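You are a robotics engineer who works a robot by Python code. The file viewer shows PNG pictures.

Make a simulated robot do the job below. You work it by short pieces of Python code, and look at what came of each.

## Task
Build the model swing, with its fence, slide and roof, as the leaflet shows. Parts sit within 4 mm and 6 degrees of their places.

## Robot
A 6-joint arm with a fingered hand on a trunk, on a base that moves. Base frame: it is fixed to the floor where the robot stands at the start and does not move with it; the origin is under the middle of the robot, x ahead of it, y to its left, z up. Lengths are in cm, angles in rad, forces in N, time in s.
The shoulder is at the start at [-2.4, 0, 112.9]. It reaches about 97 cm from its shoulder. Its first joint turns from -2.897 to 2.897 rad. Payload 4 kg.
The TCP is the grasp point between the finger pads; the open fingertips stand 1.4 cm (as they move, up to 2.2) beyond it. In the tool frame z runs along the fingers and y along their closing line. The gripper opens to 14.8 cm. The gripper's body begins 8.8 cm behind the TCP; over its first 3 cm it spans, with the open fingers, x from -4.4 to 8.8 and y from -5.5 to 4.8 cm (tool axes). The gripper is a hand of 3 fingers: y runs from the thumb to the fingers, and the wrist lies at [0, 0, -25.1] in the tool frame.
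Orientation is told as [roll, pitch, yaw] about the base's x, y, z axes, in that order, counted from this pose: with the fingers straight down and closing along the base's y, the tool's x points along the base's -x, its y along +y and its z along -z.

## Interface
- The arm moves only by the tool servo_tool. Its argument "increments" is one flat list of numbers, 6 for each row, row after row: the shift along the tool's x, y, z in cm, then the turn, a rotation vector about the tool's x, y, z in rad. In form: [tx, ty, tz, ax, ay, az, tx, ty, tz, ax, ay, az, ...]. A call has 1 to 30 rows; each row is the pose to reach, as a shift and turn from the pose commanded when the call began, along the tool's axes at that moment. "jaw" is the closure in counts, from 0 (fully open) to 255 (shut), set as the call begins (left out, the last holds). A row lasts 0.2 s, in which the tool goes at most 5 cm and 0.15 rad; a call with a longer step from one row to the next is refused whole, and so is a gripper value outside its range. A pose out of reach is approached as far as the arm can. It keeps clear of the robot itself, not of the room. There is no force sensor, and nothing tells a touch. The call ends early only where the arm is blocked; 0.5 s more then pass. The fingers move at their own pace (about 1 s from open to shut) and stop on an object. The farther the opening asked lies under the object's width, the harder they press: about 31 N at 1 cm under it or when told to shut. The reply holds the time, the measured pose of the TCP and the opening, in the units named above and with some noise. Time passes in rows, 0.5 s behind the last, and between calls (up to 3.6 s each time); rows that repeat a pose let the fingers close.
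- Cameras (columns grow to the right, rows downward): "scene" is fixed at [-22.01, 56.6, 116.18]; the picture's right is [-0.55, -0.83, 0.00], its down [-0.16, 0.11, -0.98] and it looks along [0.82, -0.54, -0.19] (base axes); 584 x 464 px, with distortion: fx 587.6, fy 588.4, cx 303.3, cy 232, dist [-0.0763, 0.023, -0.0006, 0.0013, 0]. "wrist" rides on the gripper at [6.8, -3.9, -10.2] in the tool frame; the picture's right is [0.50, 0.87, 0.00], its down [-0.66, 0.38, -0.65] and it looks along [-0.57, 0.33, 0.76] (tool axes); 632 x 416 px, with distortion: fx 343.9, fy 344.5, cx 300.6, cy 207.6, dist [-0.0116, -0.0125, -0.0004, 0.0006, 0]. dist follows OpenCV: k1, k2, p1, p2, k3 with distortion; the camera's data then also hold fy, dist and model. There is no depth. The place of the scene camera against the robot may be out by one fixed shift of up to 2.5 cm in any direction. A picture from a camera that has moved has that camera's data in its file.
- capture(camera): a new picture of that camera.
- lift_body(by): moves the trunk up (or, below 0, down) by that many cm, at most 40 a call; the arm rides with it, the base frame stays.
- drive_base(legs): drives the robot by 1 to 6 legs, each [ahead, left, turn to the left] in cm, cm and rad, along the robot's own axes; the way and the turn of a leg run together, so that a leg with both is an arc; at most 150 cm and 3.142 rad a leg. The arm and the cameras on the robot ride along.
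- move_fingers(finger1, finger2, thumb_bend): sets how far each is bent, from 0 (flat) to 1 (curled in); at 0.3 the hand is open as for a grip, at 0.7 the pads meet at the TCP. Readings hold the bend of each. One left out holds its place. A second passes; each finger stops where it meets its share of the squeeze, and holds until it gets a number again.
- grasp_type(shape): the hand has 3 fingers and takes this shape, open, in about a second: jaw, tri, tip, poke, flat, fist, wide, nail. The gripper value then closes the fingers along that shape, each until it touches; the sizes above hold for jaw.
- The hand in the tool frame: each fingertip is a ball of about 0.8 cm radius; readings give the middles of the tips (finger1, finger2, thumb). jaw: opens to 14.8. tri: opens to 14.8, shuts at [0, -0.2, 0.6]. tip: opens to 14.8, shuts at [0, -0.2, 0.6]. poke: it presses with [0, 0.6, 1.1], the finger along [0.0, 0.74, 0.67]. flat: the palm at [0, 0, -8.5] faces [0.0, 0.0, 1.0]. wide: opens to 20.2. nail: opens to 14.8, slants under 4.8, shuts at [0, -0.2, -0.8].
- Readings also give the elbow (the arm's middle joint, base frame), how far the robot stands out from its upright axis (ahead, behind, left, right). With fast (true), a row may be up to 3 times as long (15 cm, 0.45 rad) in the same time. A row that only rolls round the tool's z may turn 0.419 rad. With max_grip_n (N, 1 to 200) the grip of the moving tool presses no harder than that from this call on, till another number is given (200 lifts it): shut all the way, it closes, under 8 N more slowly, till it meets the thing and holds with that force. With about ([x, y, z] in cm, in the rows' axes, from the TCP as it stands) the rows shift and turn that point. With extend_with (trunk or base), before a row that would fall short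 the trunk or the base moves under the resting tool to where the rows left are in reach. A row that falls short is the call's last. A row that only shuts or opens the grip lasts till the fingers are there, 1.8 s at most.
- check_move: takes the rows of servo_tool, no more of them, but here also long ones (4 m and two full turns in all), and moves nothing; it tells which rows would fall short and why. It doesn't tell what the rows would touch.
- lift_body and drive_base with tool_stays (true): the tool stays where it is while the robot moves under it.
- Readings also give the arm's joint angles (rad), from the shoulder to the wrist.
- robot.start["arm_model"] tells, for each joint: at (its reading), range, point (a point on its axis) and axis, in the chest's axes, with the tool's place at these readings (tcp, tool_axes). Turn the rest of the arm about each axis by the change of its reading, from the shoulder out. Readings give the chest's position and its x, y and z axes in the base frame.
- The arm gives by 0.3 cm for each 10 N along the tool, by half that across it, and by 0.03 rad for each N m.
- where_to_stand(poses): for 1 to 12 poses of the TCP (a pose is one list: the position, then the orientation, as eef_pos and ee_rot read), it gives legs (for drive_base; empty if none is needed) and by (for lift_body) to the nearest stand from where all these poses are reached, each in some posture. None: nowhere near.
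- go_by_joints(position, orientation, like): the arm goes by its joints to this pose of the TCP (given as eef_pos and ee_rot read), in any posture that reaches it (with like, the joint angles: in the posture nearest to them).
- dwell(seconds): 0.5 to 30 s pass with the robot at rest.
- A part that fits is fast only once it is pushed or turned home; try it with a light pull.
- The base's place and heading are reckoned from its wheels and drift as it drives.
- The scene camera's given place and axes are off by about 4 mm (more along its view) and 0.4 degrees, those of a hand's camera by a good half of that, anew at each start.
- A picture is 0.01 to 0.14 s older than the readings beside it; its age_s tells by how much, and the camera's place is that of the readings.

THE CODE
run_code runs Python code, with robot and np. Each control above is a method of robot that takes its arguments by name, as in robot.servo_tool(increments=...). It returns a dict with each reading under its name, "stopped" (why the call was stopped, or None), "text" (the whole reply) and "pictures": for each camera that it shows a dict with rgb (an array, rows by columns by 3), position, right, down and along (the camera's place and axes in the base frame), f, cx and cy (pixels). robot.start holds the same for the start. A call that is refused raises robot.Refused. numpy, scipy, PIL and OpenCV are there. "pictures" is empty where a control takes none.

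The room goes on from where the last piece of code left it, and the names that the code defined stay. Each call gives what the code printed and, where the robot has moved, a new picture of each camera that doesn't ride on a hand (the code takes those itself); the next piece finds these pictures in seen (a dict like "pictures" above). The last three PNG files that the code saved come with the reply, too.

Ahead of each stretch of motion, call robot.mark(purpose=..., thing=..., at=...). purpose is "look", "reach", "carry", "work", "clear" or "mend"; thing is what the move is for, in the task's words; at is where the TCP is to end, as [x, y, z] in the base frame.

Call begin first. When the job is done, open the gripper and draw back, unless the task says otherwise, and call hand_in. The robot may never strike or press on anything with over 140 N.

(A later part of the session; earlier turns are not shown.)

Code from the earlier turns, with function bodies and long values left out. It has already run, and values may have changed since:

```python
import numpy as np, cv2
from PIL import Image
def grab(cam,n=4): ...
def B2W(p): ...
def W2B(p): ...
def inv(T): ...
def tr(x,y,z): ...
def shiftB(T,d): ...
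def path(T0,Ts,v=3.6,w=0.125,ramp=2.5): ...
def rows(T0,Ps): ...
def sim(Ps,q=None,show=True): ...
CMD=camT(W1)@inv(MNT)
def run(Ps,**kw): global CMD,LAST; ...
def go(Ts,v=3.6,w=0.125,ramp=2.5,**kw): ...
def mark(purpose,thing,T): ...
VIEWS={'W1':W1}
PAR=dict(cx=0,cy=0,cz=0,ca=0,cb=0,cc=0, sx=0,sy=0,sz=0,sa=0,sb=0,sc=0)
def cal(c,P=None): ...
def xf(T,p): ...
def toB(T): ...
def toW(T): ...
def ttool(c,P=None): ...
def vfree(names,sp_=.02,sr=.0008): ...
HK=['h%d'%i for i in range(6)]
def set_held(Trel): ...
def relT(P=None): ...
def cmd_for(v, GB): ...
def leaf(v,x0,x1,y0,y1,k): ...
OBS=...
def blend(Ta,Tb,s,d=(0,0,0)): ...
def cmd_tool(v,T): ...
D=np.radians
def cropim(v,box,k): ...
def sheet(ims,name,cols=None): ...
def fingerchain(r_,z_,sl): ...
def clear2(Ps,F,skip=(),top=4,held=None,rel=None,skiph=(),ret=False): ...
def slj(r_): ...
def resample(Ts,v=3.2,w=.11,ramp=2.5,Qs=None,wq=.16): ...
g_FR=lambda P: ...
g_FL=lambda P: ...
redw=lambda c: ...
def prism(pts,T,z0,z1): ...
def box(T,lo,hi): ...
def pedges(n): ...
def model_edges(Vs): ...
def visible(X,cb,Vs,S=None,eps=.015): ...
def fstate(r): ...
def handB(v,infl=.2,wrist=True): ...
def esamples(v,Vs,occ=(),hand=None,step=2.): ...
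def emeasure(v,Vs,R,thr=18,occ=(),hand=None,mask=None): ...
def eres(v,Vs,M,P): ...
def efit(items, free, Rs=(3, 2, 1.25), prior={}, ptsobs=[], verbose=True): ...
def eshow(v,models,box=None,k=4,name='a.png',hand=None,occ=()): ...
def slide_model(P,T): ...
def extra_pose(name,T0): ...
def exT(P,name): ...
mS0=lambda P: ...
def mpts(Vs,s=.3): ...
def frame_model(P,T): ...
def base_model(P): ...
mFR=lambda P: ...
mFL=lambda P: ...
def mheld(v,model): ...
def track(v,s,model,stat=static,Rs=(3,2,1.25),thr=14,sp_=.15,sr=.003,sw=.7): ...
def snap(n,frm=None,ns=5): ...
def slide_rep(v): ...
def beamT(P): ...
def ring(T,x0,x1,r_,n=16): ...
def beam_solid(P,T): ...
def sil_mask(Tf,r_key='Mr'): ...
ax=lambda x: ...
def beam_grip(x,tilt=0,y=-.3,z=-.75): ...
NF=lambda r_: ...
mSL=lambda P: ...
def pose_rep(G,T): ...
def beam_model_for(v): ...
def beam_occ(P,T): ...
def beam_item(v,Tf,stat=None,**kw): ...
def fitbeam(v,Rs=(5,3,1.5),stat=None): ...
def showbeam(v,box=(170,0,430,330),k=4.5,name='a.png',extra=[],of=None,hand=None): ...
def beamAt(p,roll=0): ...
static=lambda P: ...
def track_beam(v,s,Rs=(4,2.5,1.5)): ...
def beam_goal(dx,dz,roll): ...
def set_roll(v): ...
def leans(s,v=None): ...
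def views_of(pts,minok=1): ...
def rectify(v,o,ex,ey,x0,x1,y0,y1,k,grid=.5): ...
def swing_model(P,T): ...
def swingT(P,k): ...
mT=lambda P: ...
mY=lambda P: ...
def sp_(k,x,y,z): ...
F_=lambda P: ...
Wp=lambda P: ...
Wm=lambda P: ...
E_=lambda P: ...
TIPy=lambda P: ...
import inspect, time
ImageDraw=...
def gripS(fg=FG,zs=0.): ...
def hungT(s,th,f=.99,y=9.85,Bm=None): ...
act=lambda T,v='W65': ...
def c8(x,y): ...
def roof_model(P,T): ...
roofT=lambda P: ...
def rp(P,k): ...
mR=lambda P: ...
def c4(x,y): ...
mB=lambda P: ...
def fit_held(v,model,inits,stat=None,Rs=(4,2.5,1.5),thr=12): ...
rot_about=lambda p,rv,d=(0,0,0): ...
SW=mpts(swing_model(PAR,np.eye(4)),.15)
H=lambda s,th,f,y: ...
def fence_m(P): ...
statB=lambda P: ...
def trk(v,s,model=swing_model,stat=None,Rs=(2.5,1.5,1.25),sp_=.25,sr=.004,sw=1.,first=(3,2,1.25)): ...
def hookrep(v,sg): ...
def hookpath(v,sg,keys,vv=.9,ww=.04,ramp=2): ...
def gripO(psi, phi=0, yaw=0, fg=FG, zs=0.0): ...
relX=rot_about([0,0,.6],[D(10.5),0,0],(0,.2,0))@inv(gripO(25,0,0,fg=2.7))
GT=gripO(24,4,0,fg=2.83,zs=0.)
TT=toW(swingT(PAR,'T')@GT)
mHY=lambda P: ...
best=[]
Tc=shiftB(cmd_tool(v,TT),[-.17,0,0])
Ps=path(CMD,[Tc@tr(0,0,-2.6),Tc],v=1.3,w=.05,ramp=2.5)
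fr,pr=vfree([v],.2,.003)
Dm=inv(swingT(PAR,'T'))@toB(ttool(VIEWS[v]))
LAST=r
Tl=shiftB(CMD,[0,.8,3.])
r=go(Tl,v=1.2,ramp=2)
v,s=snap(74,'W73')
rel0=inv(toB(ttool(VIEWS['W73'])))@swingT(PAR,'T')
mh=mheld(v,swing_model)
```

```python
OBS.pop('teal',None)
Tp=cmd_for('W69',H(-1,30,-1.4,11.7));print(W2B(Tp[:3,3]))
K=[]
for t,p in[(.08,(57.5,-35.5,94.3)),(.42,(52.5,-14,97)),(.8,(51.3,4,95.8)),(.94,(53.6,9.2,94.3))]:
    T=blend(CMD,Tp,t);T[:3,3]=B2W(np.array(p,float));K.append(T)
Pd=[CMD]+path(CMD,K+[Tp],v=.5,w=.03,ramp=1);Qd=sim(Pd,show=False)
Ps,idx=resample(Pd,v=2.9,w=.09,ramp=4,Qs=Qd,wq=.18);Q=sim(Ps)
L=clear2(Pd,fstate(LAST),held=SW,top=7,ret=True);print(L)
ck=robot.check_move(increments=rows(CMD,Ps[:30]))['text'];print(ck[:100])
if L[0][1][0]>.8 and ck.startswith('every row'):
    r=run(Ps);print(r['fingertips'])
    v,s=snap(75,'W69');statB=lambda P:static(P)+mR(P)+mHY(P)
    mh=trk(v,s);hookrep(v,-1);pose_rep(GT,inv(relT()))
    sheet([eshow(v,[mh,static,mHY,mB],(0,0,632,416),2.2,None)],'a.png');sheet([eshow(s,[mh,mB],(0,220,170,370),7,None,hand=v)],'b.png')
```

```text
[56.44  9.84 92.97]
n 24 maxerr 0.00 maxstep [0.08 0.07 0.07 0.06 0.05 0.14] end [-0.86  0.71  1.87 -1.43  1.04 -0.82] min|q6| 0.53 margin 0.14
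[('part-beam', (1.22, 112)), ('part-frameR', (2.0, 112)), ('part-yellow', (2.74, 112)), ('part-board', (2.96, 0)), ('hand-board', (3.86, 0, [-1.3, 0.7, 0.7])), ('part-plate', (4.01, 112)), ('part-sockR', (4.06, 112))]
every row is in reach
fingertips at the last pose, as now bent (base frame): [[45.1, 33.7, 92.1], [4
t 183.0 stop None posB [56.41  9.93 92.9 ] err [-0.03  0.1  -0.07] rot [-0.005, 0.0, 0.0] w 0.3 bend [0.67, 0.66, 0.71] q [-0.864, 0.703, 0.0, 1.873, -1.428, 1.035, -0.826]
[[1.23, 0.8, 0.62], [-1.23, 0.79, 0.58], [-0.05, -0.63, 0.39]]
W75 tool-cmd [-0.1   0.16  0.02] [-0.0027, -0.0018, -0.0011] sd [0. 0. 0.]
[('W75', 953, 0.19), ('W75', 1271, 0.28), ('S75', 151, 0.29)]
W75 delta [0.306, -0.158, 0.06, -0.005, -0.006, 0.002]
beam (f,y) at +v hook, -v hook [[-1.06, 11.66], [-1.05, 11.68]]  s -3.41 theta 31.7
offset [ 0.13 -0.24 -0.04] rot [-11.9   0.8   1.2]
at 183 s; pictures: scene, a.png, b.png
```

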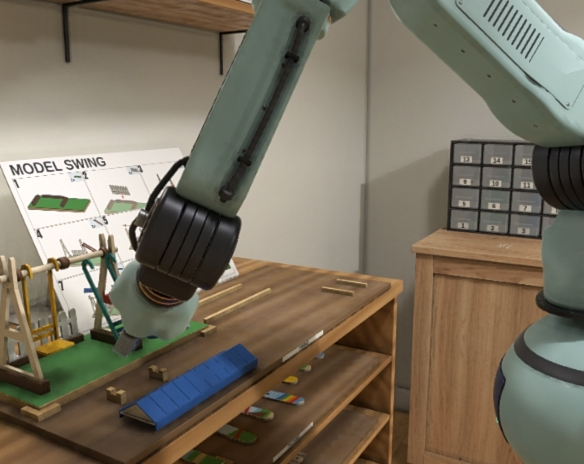

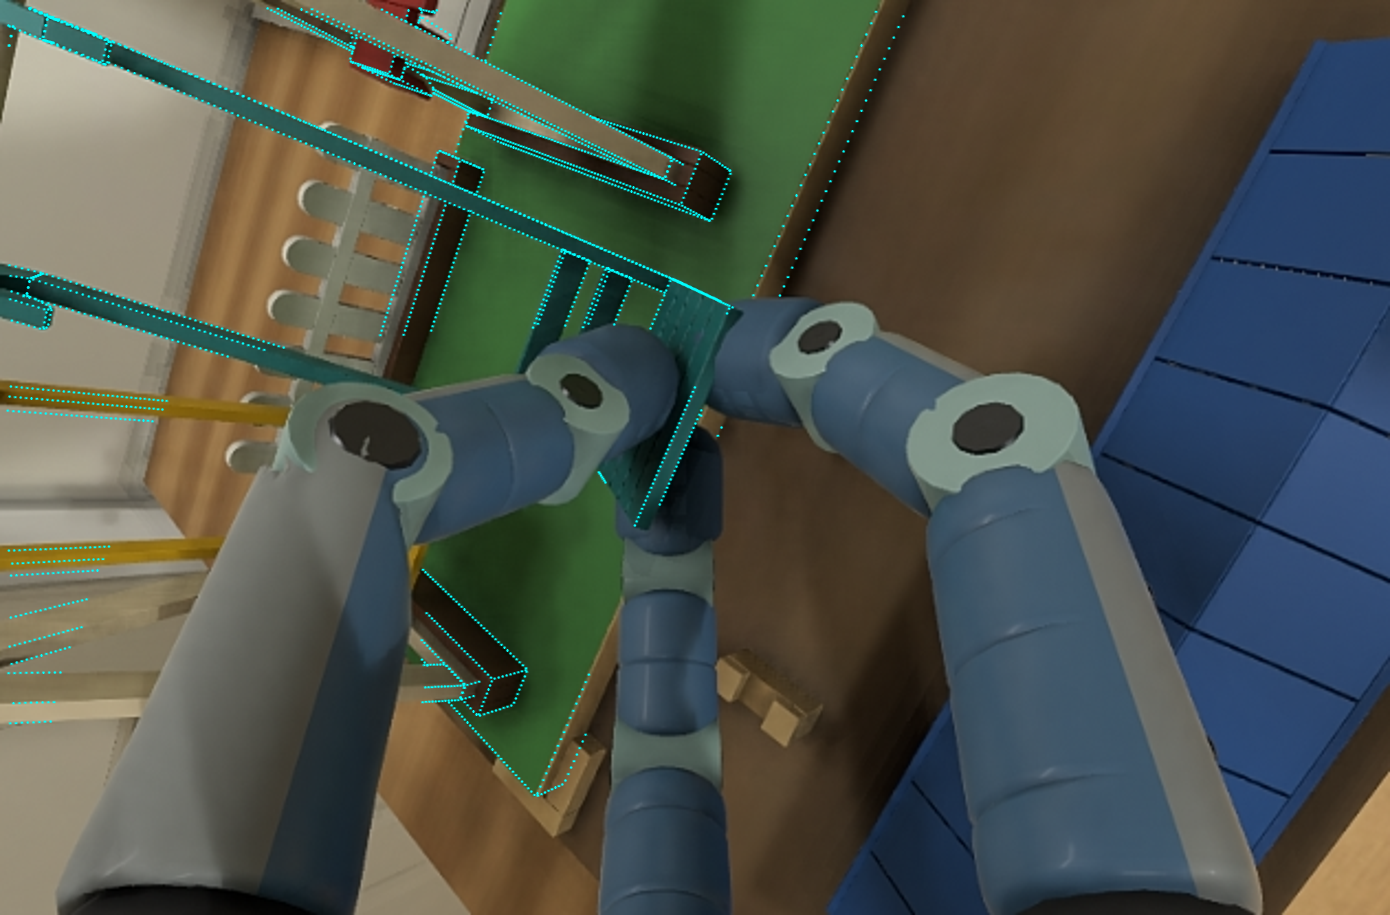

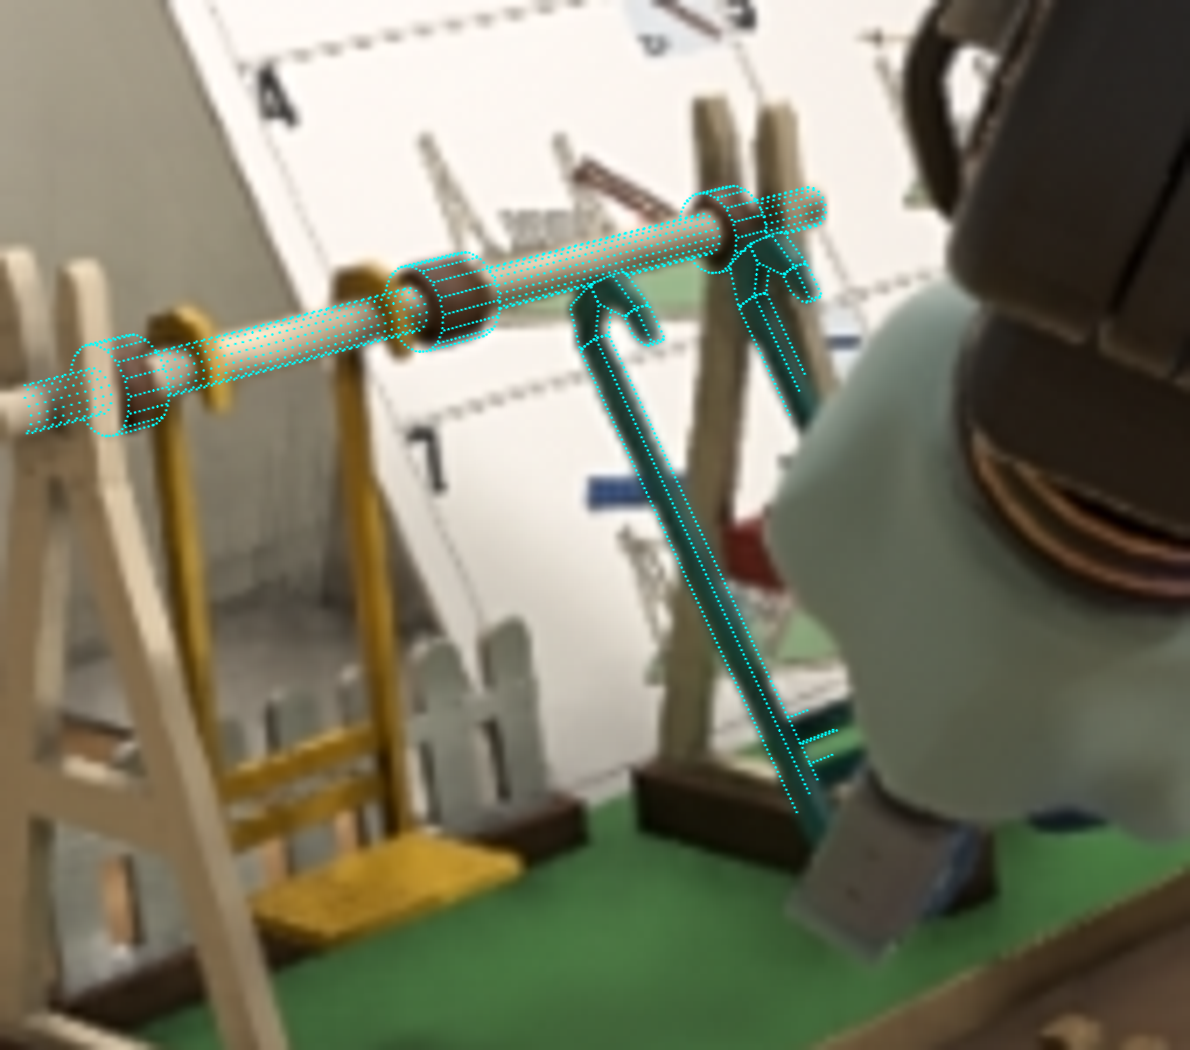

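```python
Ps,L=hookpath(v,-1,[(28.5,.9,11.8),(26,2.45,11.35),(23,2.8,9.9),(20,2.45,8.5),(13,1.25,8.4)])
if L[0][1][0]>.2:
    r=run(Ps);v,s=snap(76,'W70');mh=trk(v,s);hookrep(v,-1);pose_rep(GT,inv(relT()))
    sheet([eshow(v,[mh,static,mB,mHY],(0,0,632,416),2.2,None)],'a.png');sheet([eshow(s,[mh,mB],(40,220,140,300),7,None,hand=v),cropim(s,(40,220,140,300),7)],'b.png')
```

```text
n 14 maxerr 0.00 maxstep [0.01 0.02 0.02 0.03 0.03 0.05] end [-0.82  0.87  1.78 -1.73  1.24 -0.53] min|q6| 1.04 margin 0.70
[('part-beam', (0.35, 56)), ('hand-yellow', (1.28, 48, [-2.9, 1.7, -2.2])), ('part-slide', (1.51, 22)), ('hand-plate', (1.64, 24, [-1.3, 0.7, 0.6])), ('part-frameR', (1.66, 48)), ('part-sockR', (1.78, 24))]
[[-0.89, 11.71], [-0.39, 11.81], [0.28, 11.86], [0.94, 11.79], [1.62, 11.66], [2.28, 11.45], [2.69, 10.9], [2.8, 10.09], [2.69, 9.21], [2.42, 8.5], [2.09, 8.46], [1.71, 8.42], [1.38, 8.41], [1.25, 8.4]]
t 186.1 stop None posB [62.03  9.77 93.02] err [-0.31  0.07 -0.08] rot [0.001, -0.005, -0.006] w 0.3 bend [0.67, 0.66, 0.71] q [-0.822, 0.862, 0.0, 1.787, -1.73, 1.237, -0.518]
W76 tool-cmd [ 0.07  0.09 -0.15] [0.0016, -0.0044, -0.0031] sd [0. 0. 0.]
[('W76', 1010, 0.18), ('W76', 1995, 0.34), ('S76', 207, 0.76)]
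W76 delta [0.25, 0.168, 0.079, 0.008, -0.006, 0.009]
beam (f,y) at +v hook, -v hook [[0.97, 8.44], [1.0, 8.43]]  s -3.37 theta 12.5
offset [ 0.11 -0.22 -0.04] rot [-11.4   1.1   1.3]
at 186 s; pictures: scene, a.png, b.png
```

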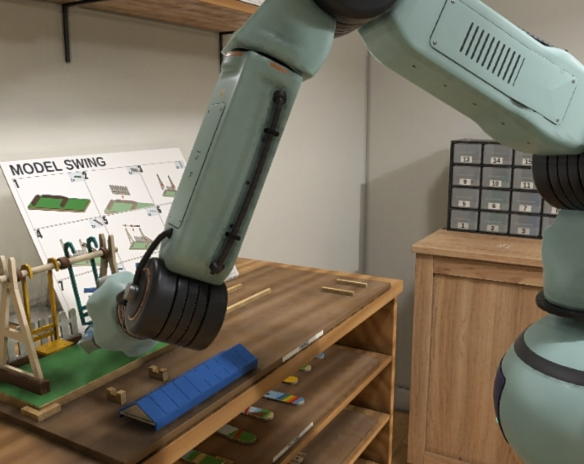

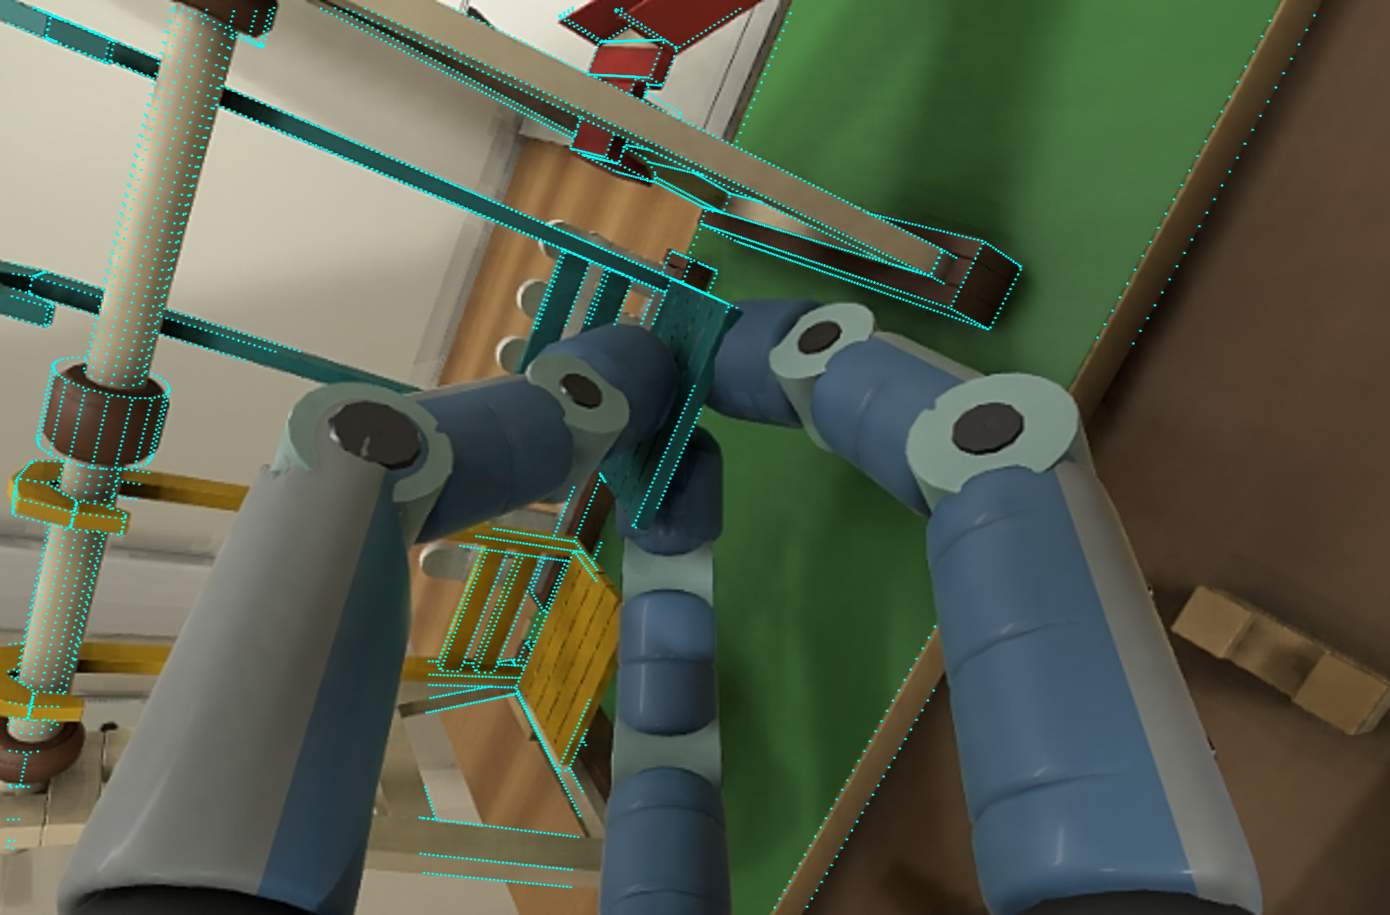

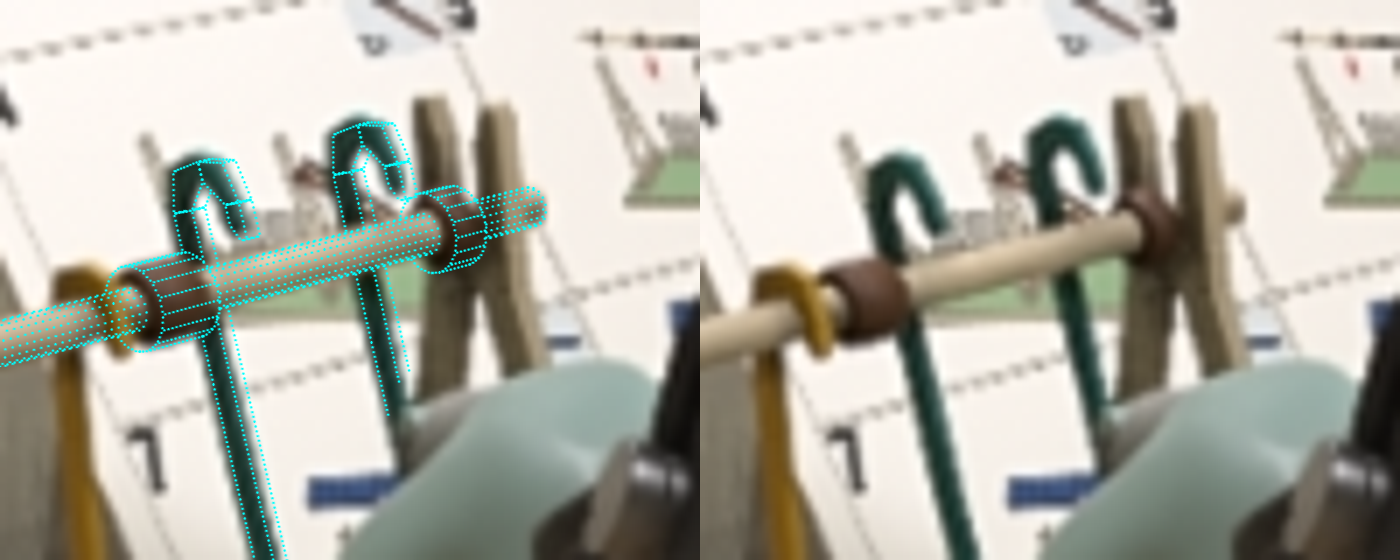

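```python
def trk2(v,s,Rs=(2.5,1.5,1.25)):
    mh=mheld(v,swing_model);fr,pr=vfree([v],.3,.01);oc=lambda P:statB(P)+mB(P)
    efit([(v,mh,dict(thr=12,occ=oc)),(v,statB,dict(thr=14,occ=lambda P:mh(P)+mB(P),w=.35)),beam_item(v,lambda P:exT(P,'bm'),lambda P:mh(P)+statB(P),w=1.3),(s,mh,dict(thr=12,occ=oc,hand=v,w=1.3))],fr+HK,Rs=Rs,prior=pr);set_held(relT());print(v,'delta',np.round([PAR[k] for k in fr],3).tolist());return mh
mh=trk2(v,s,Rs=(3,2,1.5,1.25));hookrep(v,-1)
sheet([eshow(v,[mh,mB,mHY],(0,0,200,360),3,None),eshow(s,[mh,mB],(40,220,140,300),7,None,hand=v)],'b.png')
```

```text
[('W76', 1009, 0.18), ('W76', 1779, 0.46), ('W76', 497, 0.19), ('S76', 214, 0.37)]
W76 delta [0.227, -0.126, 0.07, -0.01, -0.005, 0.0]
beam (f,y) at +v hook, -v hook [[1.13, 8.36], [1.17, 8.34]]  s -3.36 theta 13.6
at 186 s; pictures: b.png
```

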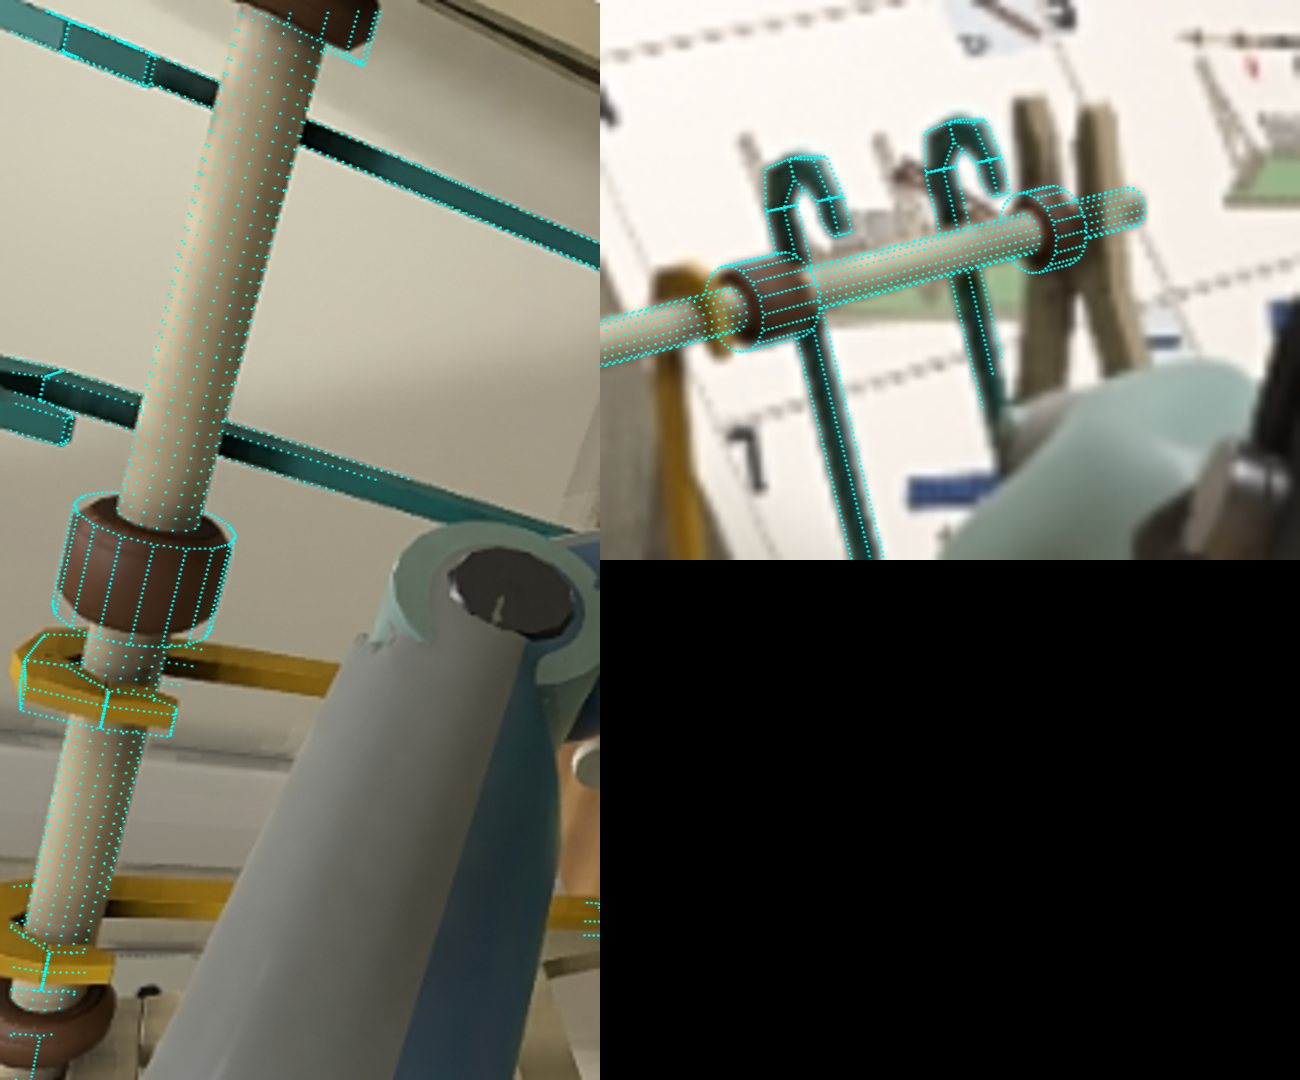

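```python
Ps,L=hookpath(v,-1,[(12.8,.97,8.6),(11.8,.95,9.15),(10.5,.96,9.72)],vv=.35,ww=.02,ramp=1.5)
r=run(Ps);v,s=snap(77,'W76');mh=mheld(v,swing_model);efit([(v,mh,dict(thr=12,occ=mB))],HK,Rs=(3,2,1.25));set_held(relT());mh=trk2(v,s,Rs=(3,2,1.5,1.25));hookrep(v,-1);pose_rep(GT,inv(relT()))
sheet([eshow(v,[mh,mB,mHY],(0,0,400,360),2.5,None),eshow(s,[mh,mB],(40,220,140,300),7,None,hand=v)],'b.png')
```

```text
n 6 maxerr 0.00 maxstep [0.   0.01 0.01 0.01 0.01 0.02] end [-0.82  0.93  1.75 -1.75  1.29 -0.45] min|q6| 1.24 margin 0.72
[('part-beam', (0.04, 16)), ('hand-yellow', (1.28, 24, [-2.9, 1.7, -2.2])), ('part-slide', (1.48, 1)), ('part-frameR', (1.66, 2)), ('hand-plate', (1.77, 24, [-4.4, 2.6, -4.2])), ('hand-frameR', (1.87, 1, [1.3, 0.7, 0.6]))]
[[1.07, 8.44], [0.96, 8.73], [0.95, 9.04], [0.94, 9.34], [0.95, 9.63], [0.96, 9.72]]
t 187.8 stop None posB [62.01  9.85 91.57] err [-0.31  0.08 -0.03] rot [-0.0, -0.001, -0.001] w 0.3 bend [0.67, 0.67, 0.71] q [-0.827, 0.922, 0.0, 1.765, -1.752, 1.29, -0.449]
W77 tool-cmd [ 0.05  0.16 -0.08] [-0.0032, -0.0001, -0.002] sd [0. 0. 0.]
[('W77', 968, 0.15)]
[('W77', 994, 0.16), ('W77', 1741, 0.31), ('W77', 14, 0.09), ('S77', 177, 0.31)]
W77 delta [0.308, -0.169, -0.083, -0.01, -0.006, 0.003]
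beam (f,y) at +v hook, -v hook [[1.01, 9.76], [1.0, 9.79]]  s -3.43 theta 11.2
offset [ 0.12 -0.22 -0.06] rot [-10.9   1.    1.5]
at 188 s; pictures: scene, b.png
```

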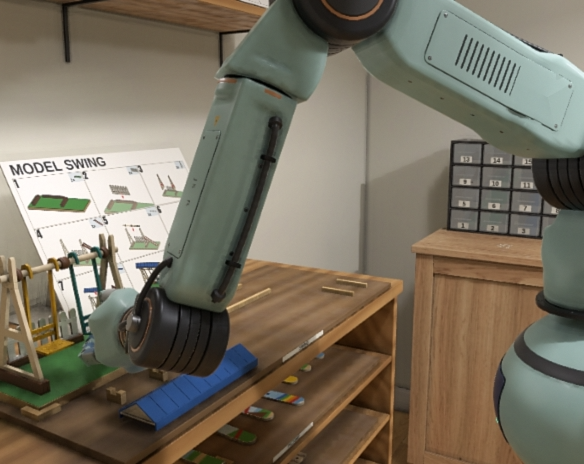

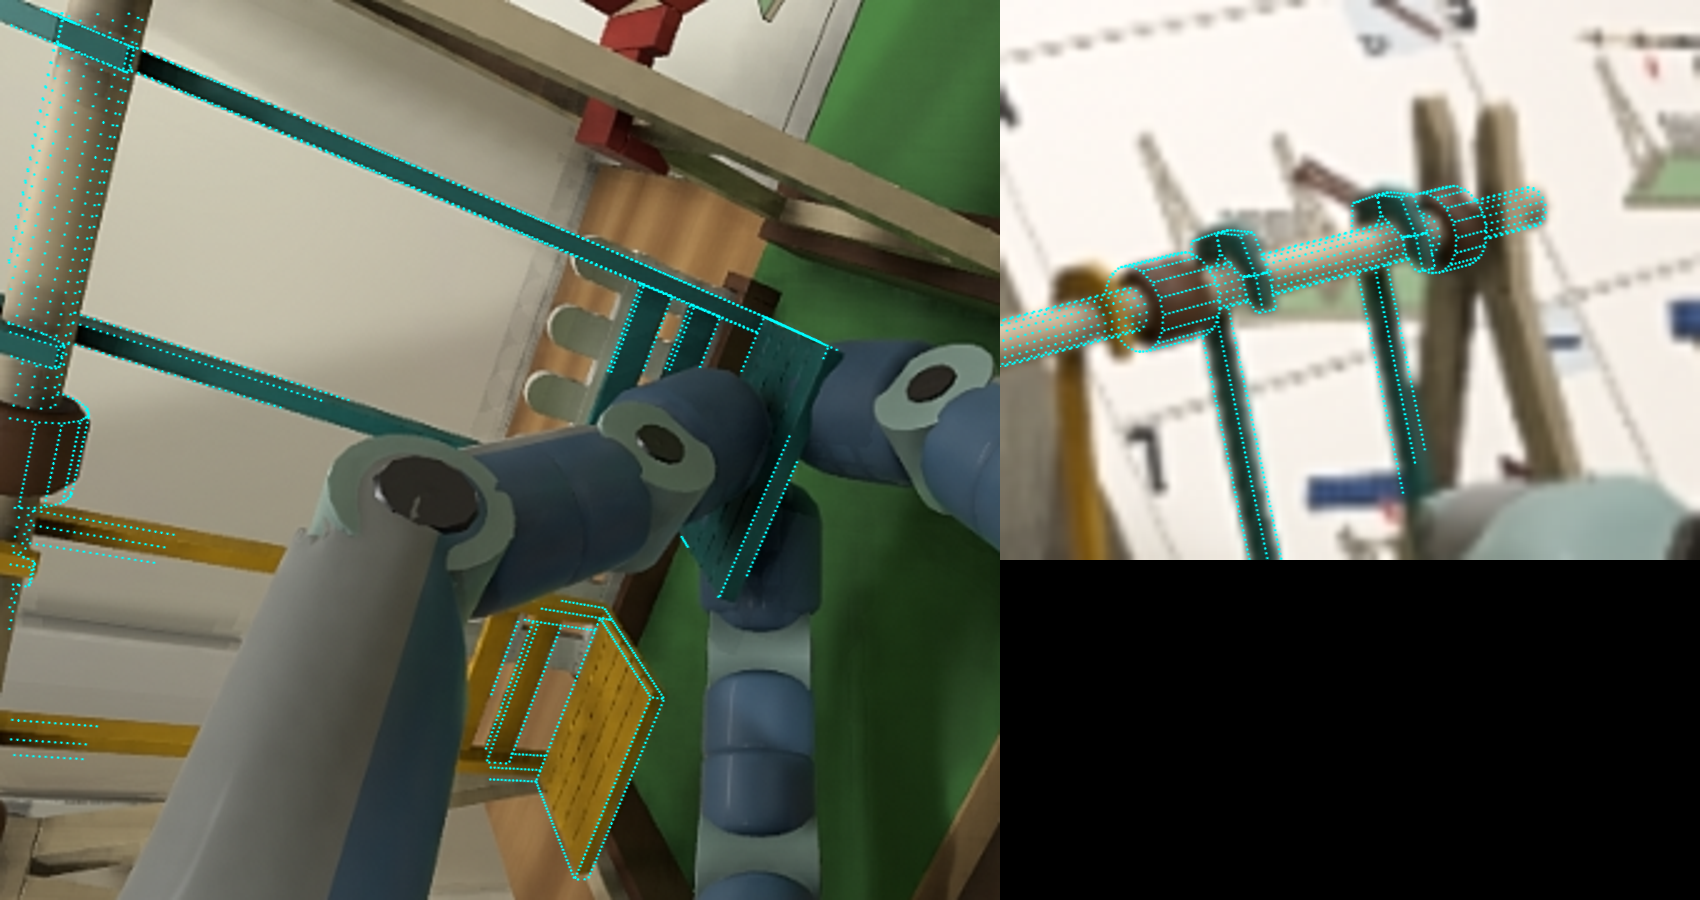

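```python
ims=[]
for w,b in [('W31',(16,26,3,9)),('W30',(16,26,3,9)),('W22',(16,26,3,9)),('W21',(2,14,3,9)),('W17',(2,14,3,9)),('W55',(2,14,3,9))]:
    im=Image.fromarray(leaf(w,*b,60));ImageDraw.Draw(im).text((5,5),w,fill=(255,0,0));ims.append(im)
sheet([ims[i] for i in(0,3,1,4,2,5)],'a.png',2)
c=grab('scene',24);im=np.mean([c['rgb'].astype(float)]+[VIEWS[k]['rgb'].astype(float) for k in('S72','S73','S74')],0)
g=lambda a:np.clip(255*(a/255)**.5*1.25-15,0,255).astype(np.uint8)
sheet([Image.fromarray(g(im[390:440,110:190])).resize((1280,800),Image.BICUBIC)],'b.png')
im=np.mean([VIEWS[k]['rgb'].astype(float) for k in('S72','S73','S74','S75')],0)
sheet([Image.fromarray(g(im[335:440,115:270])).resize((1395,945),Image.BICUBIC)],'c.png')
```

```text
at 188 s; pictures: a.png, b.png, c.png
```

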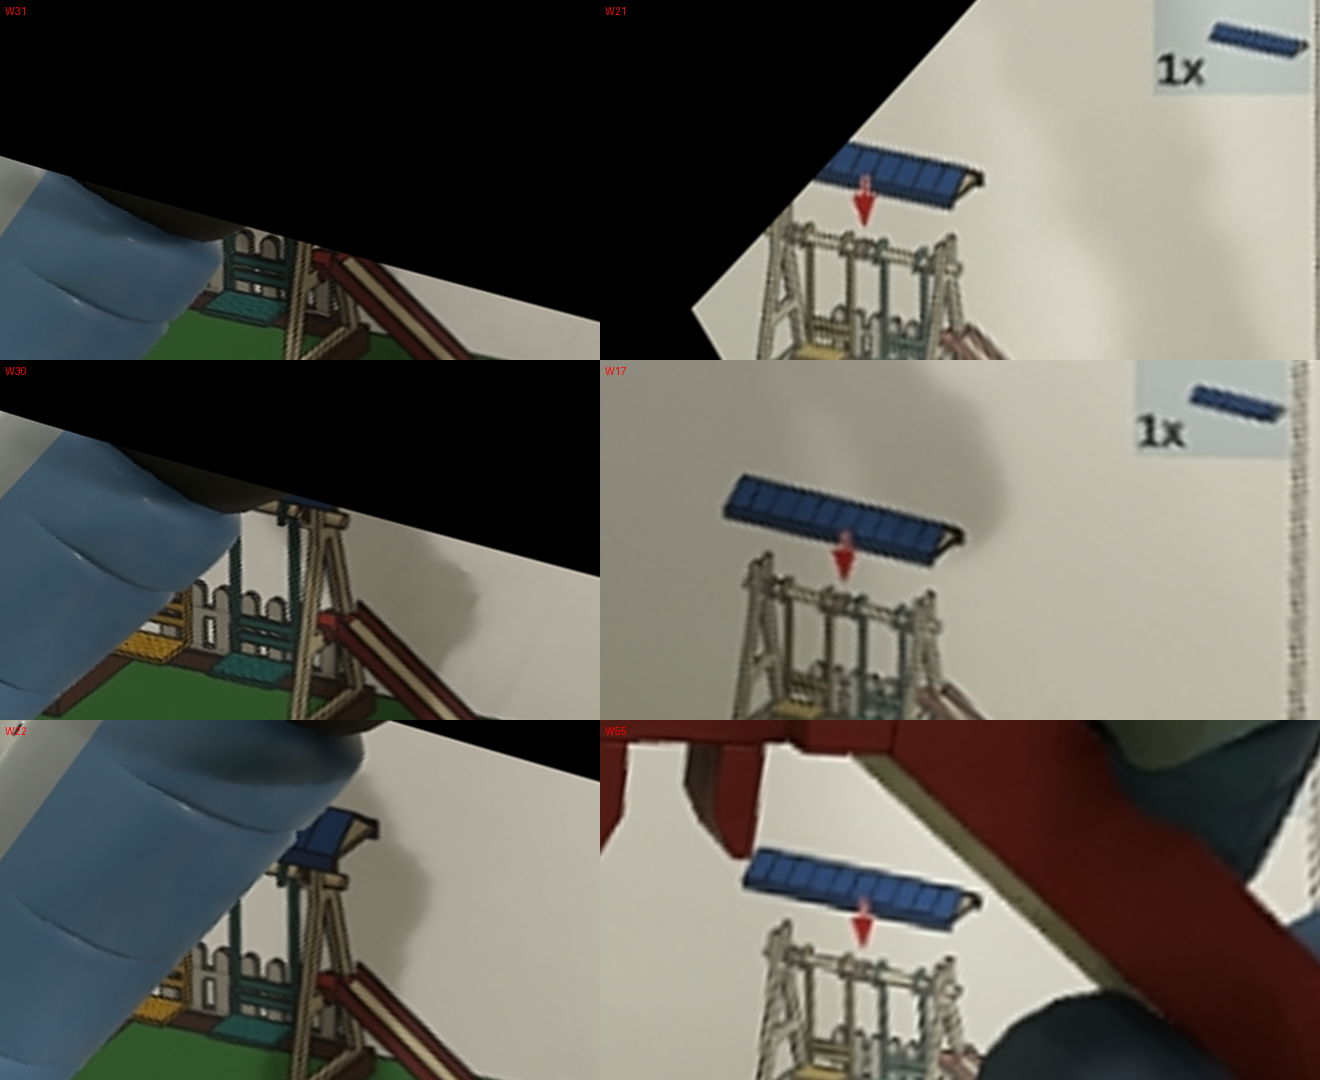

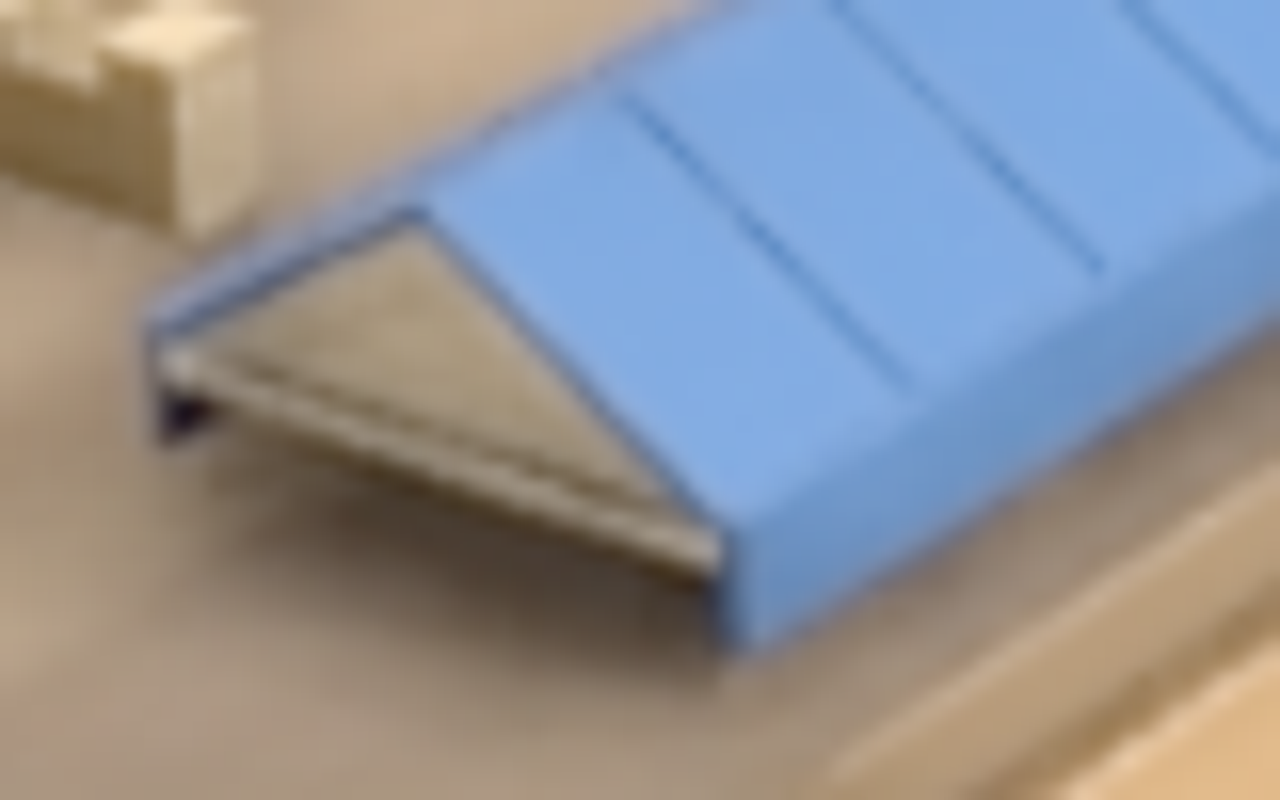

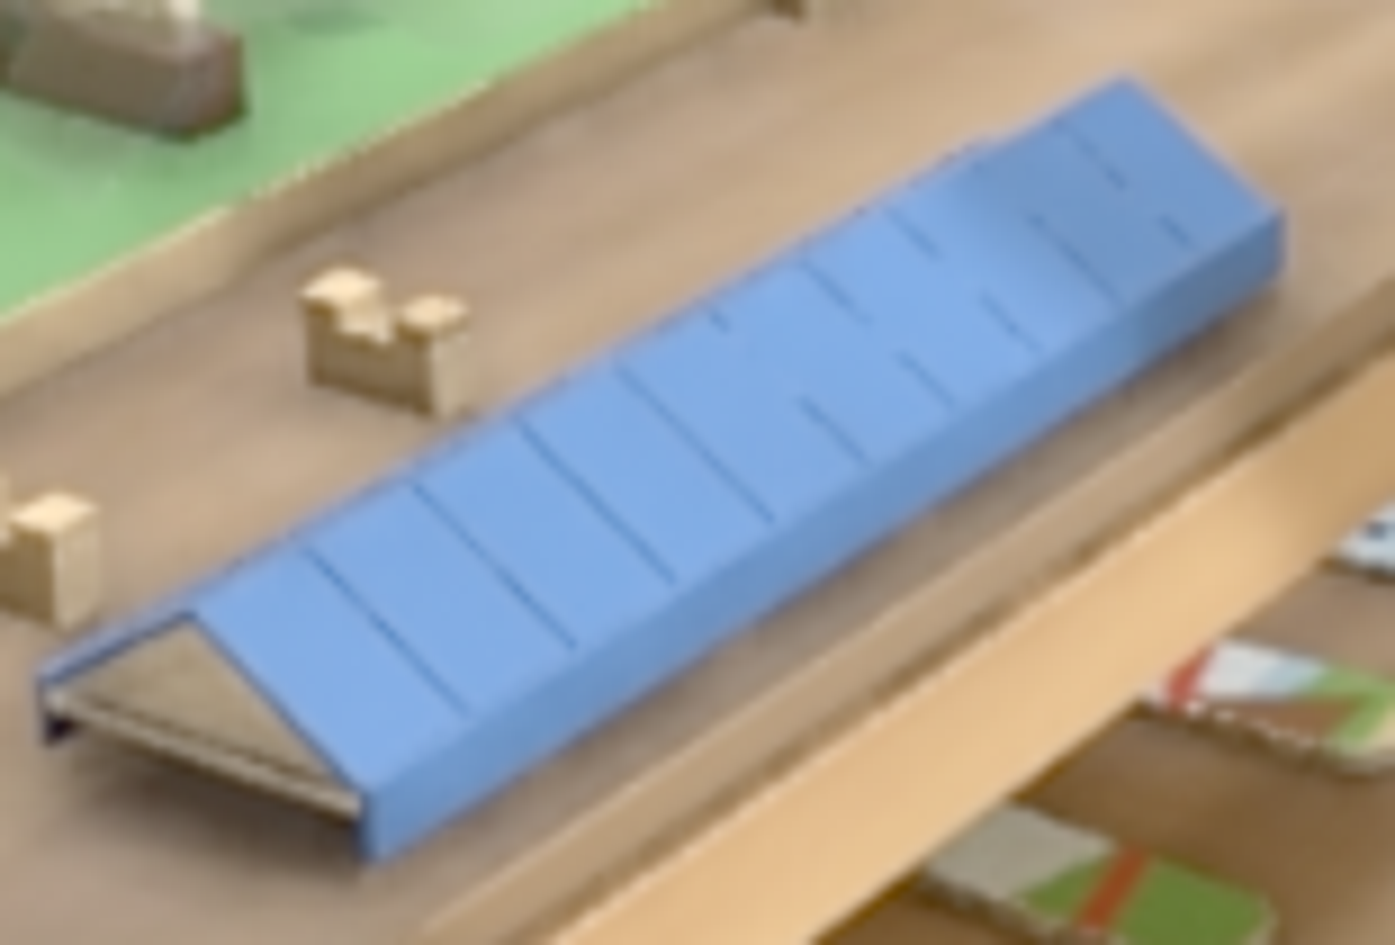

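```python
print(OBS['shelf'].min(0),OBS['shelf'].max(0),W2B(np.array(cal(VIEWS['S77'])['position'])))
print([k for k in VIEWS['W60'].keys()])
for k,c_ in VIEWS.items():
    if k[0]=='W':
        for kk in('F','tips','fingertips'):
            if kk in c_: print(k,np.round(np.array(c_[kk]),2).tolist());break
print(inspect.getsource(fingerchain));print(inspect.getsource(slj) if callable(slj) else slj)
sheet([cropim('S72',(0,0,400,300),3.4)],'a.png')
```

```text
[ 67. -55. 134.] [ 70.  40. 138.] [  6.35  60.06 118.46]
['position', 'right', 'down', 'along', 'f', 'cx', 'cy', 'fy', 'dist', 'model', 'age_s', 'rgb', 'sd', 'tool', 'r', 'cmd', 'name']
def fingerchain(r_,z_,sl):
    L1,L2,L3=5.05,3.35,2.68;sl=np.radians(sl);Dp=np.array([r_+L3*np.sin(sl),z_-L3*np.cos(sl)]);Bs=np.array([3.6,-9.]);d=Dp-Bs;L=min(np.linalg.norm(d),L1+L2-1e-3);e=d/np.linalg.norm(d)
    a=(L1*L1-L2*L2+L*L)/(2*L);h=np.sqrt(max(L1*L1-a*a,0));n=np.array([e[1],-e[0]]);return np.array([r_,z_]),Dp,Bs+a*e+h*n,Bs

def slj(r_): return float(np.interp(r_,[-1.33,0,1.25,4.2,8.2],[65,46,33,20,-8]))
at 188 s; pictures: a.png
```

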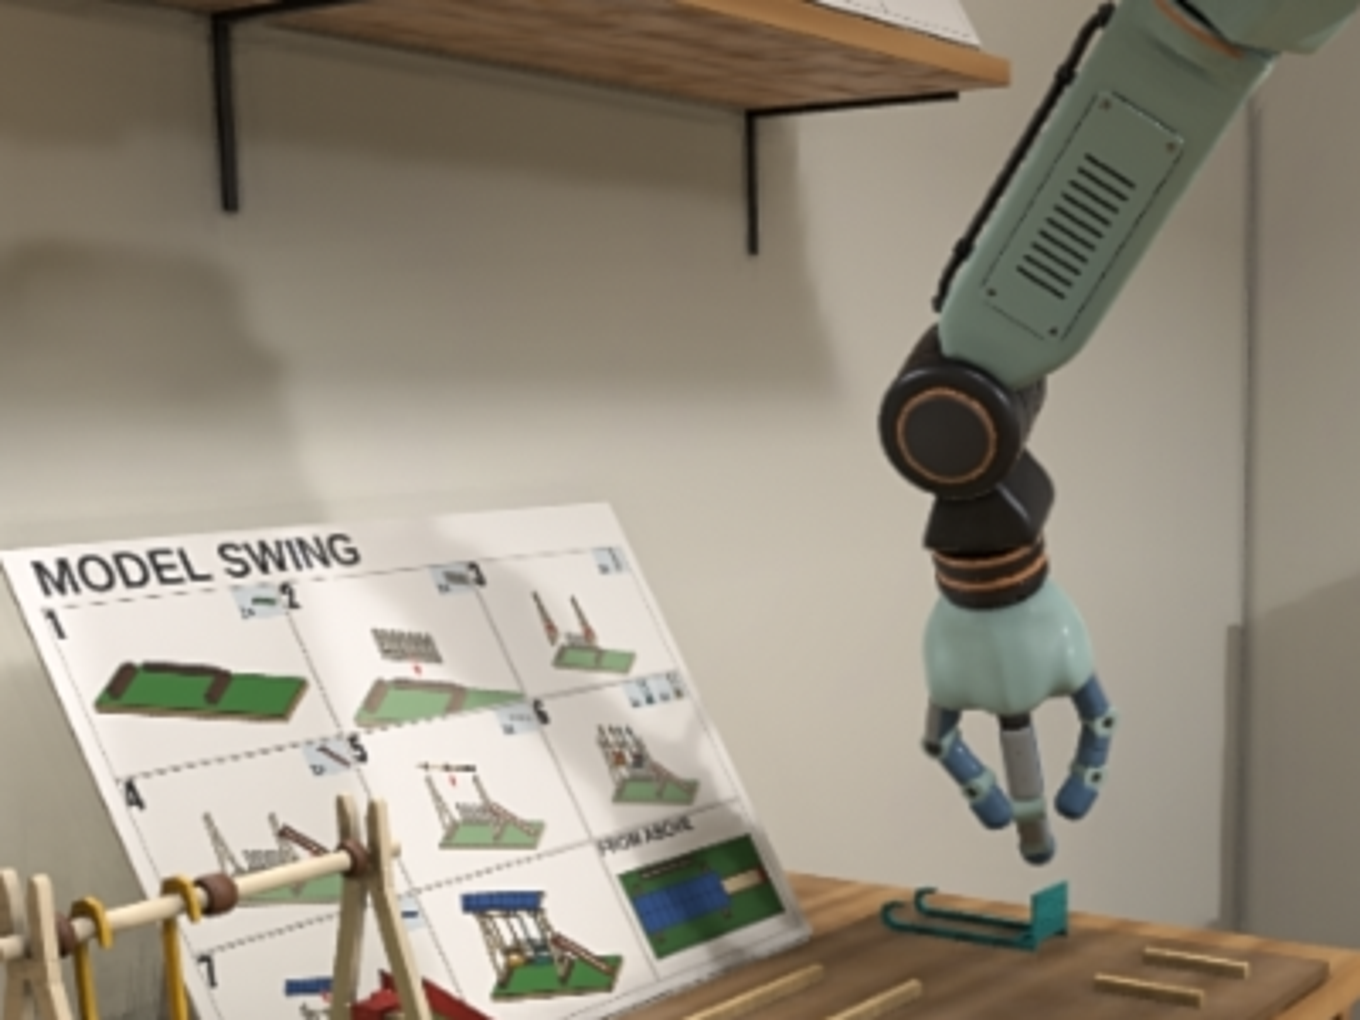

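```python
seen_=set()
for k,c_ in VIEWS.items():
    if k[0]=='W' and isinstance(c_.get('r'),dict):
        r_=c_['r']
        if r_.get('shape')=='nail':
            key=tuple(r_['bend'])
            if key not in seen_: seen_.add(key);print(k,r_['bend'],[(round(f[0],2),f[1]) for f in fstate(r_)])
g2=lambda w:Image.fromarray(np.clip((VIEWS[w]['rgb'].astype(float)-60)*2.0,0,255).astype(np.uint8))
ims=[]
for w in('W66','W68','W71','W75','W47','W58'):
    im=g2(w);ImageDraw.Draw(im).text((5,5),w,fill=(255,0,0));ims.append(im)
sheet(ims,'a.png',2)
```

```text
W25 [0.3, 0.3, 0.32] [(np.float64(8.15), np.float64(0.59)), (np.float64(8.16), np.float64(0.62)), (np.float64(8.2), np.float64(0.58))]
W26 [0.62, 0.62, 0.51] [(np.float64(3.03), np.float64(-0.78)), (np.float64(2.98), np.float64(-0.85)), (np.float64(3.05), np.float64(-0.8))]
W27 [0.61, 0.61, 0.49] [(np.float64(3.23), np.float64(-0.84)), (np.float64(3.09), np.float64(-0.82)), (np.float64(3.27), np.float64(-0.75))]
W28 [0.68, 0.7, 0.53] [(np.float64(2.06), np.float64(-0.73)), (np.float64(1.9), np.float64(-0.79)), (np.float64(2.72), np.float64(-0.76))]
W29 [0.75, 0.74, 0.51] [(np.float64(0.6), np.float64(-0.95)), (np.float64(0.8), np.float64(-0.8)), (np.float64(2.71), np.float64(-0.77))]
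W59 [0.69, 0.69, 0.57] [(np.float64(2.09), np.float64(-0.82)), (np.float64(2.1), np.float64(-0.85)), (np.float64(2.01), np.float64(-0.81))]
W60 [0.72, 0.74, 0.59] [(np.float64(1.36), np.float64(-0.79)), (np.float64(0.8), np.float64(-0.64)), (np.float64(1.6), np.float64(-0.75))]
W61 [0.74, 0.75, 0.6] [(np.float64(0.92), np.float64(-0.89)), (np.float64(0.7), np.float64(-0.85)), (np.float64(1.48), np.float64(-0.79))]
W66 [0.68, 0.68, 0.57] [(np.float64(2.04), np.float64(-0.75)), (np.float64(2.13), np.float64(-0.75)), (np.float64(2.19), np.float64(-0.86))]
at 188 s; pictures: a.png
```

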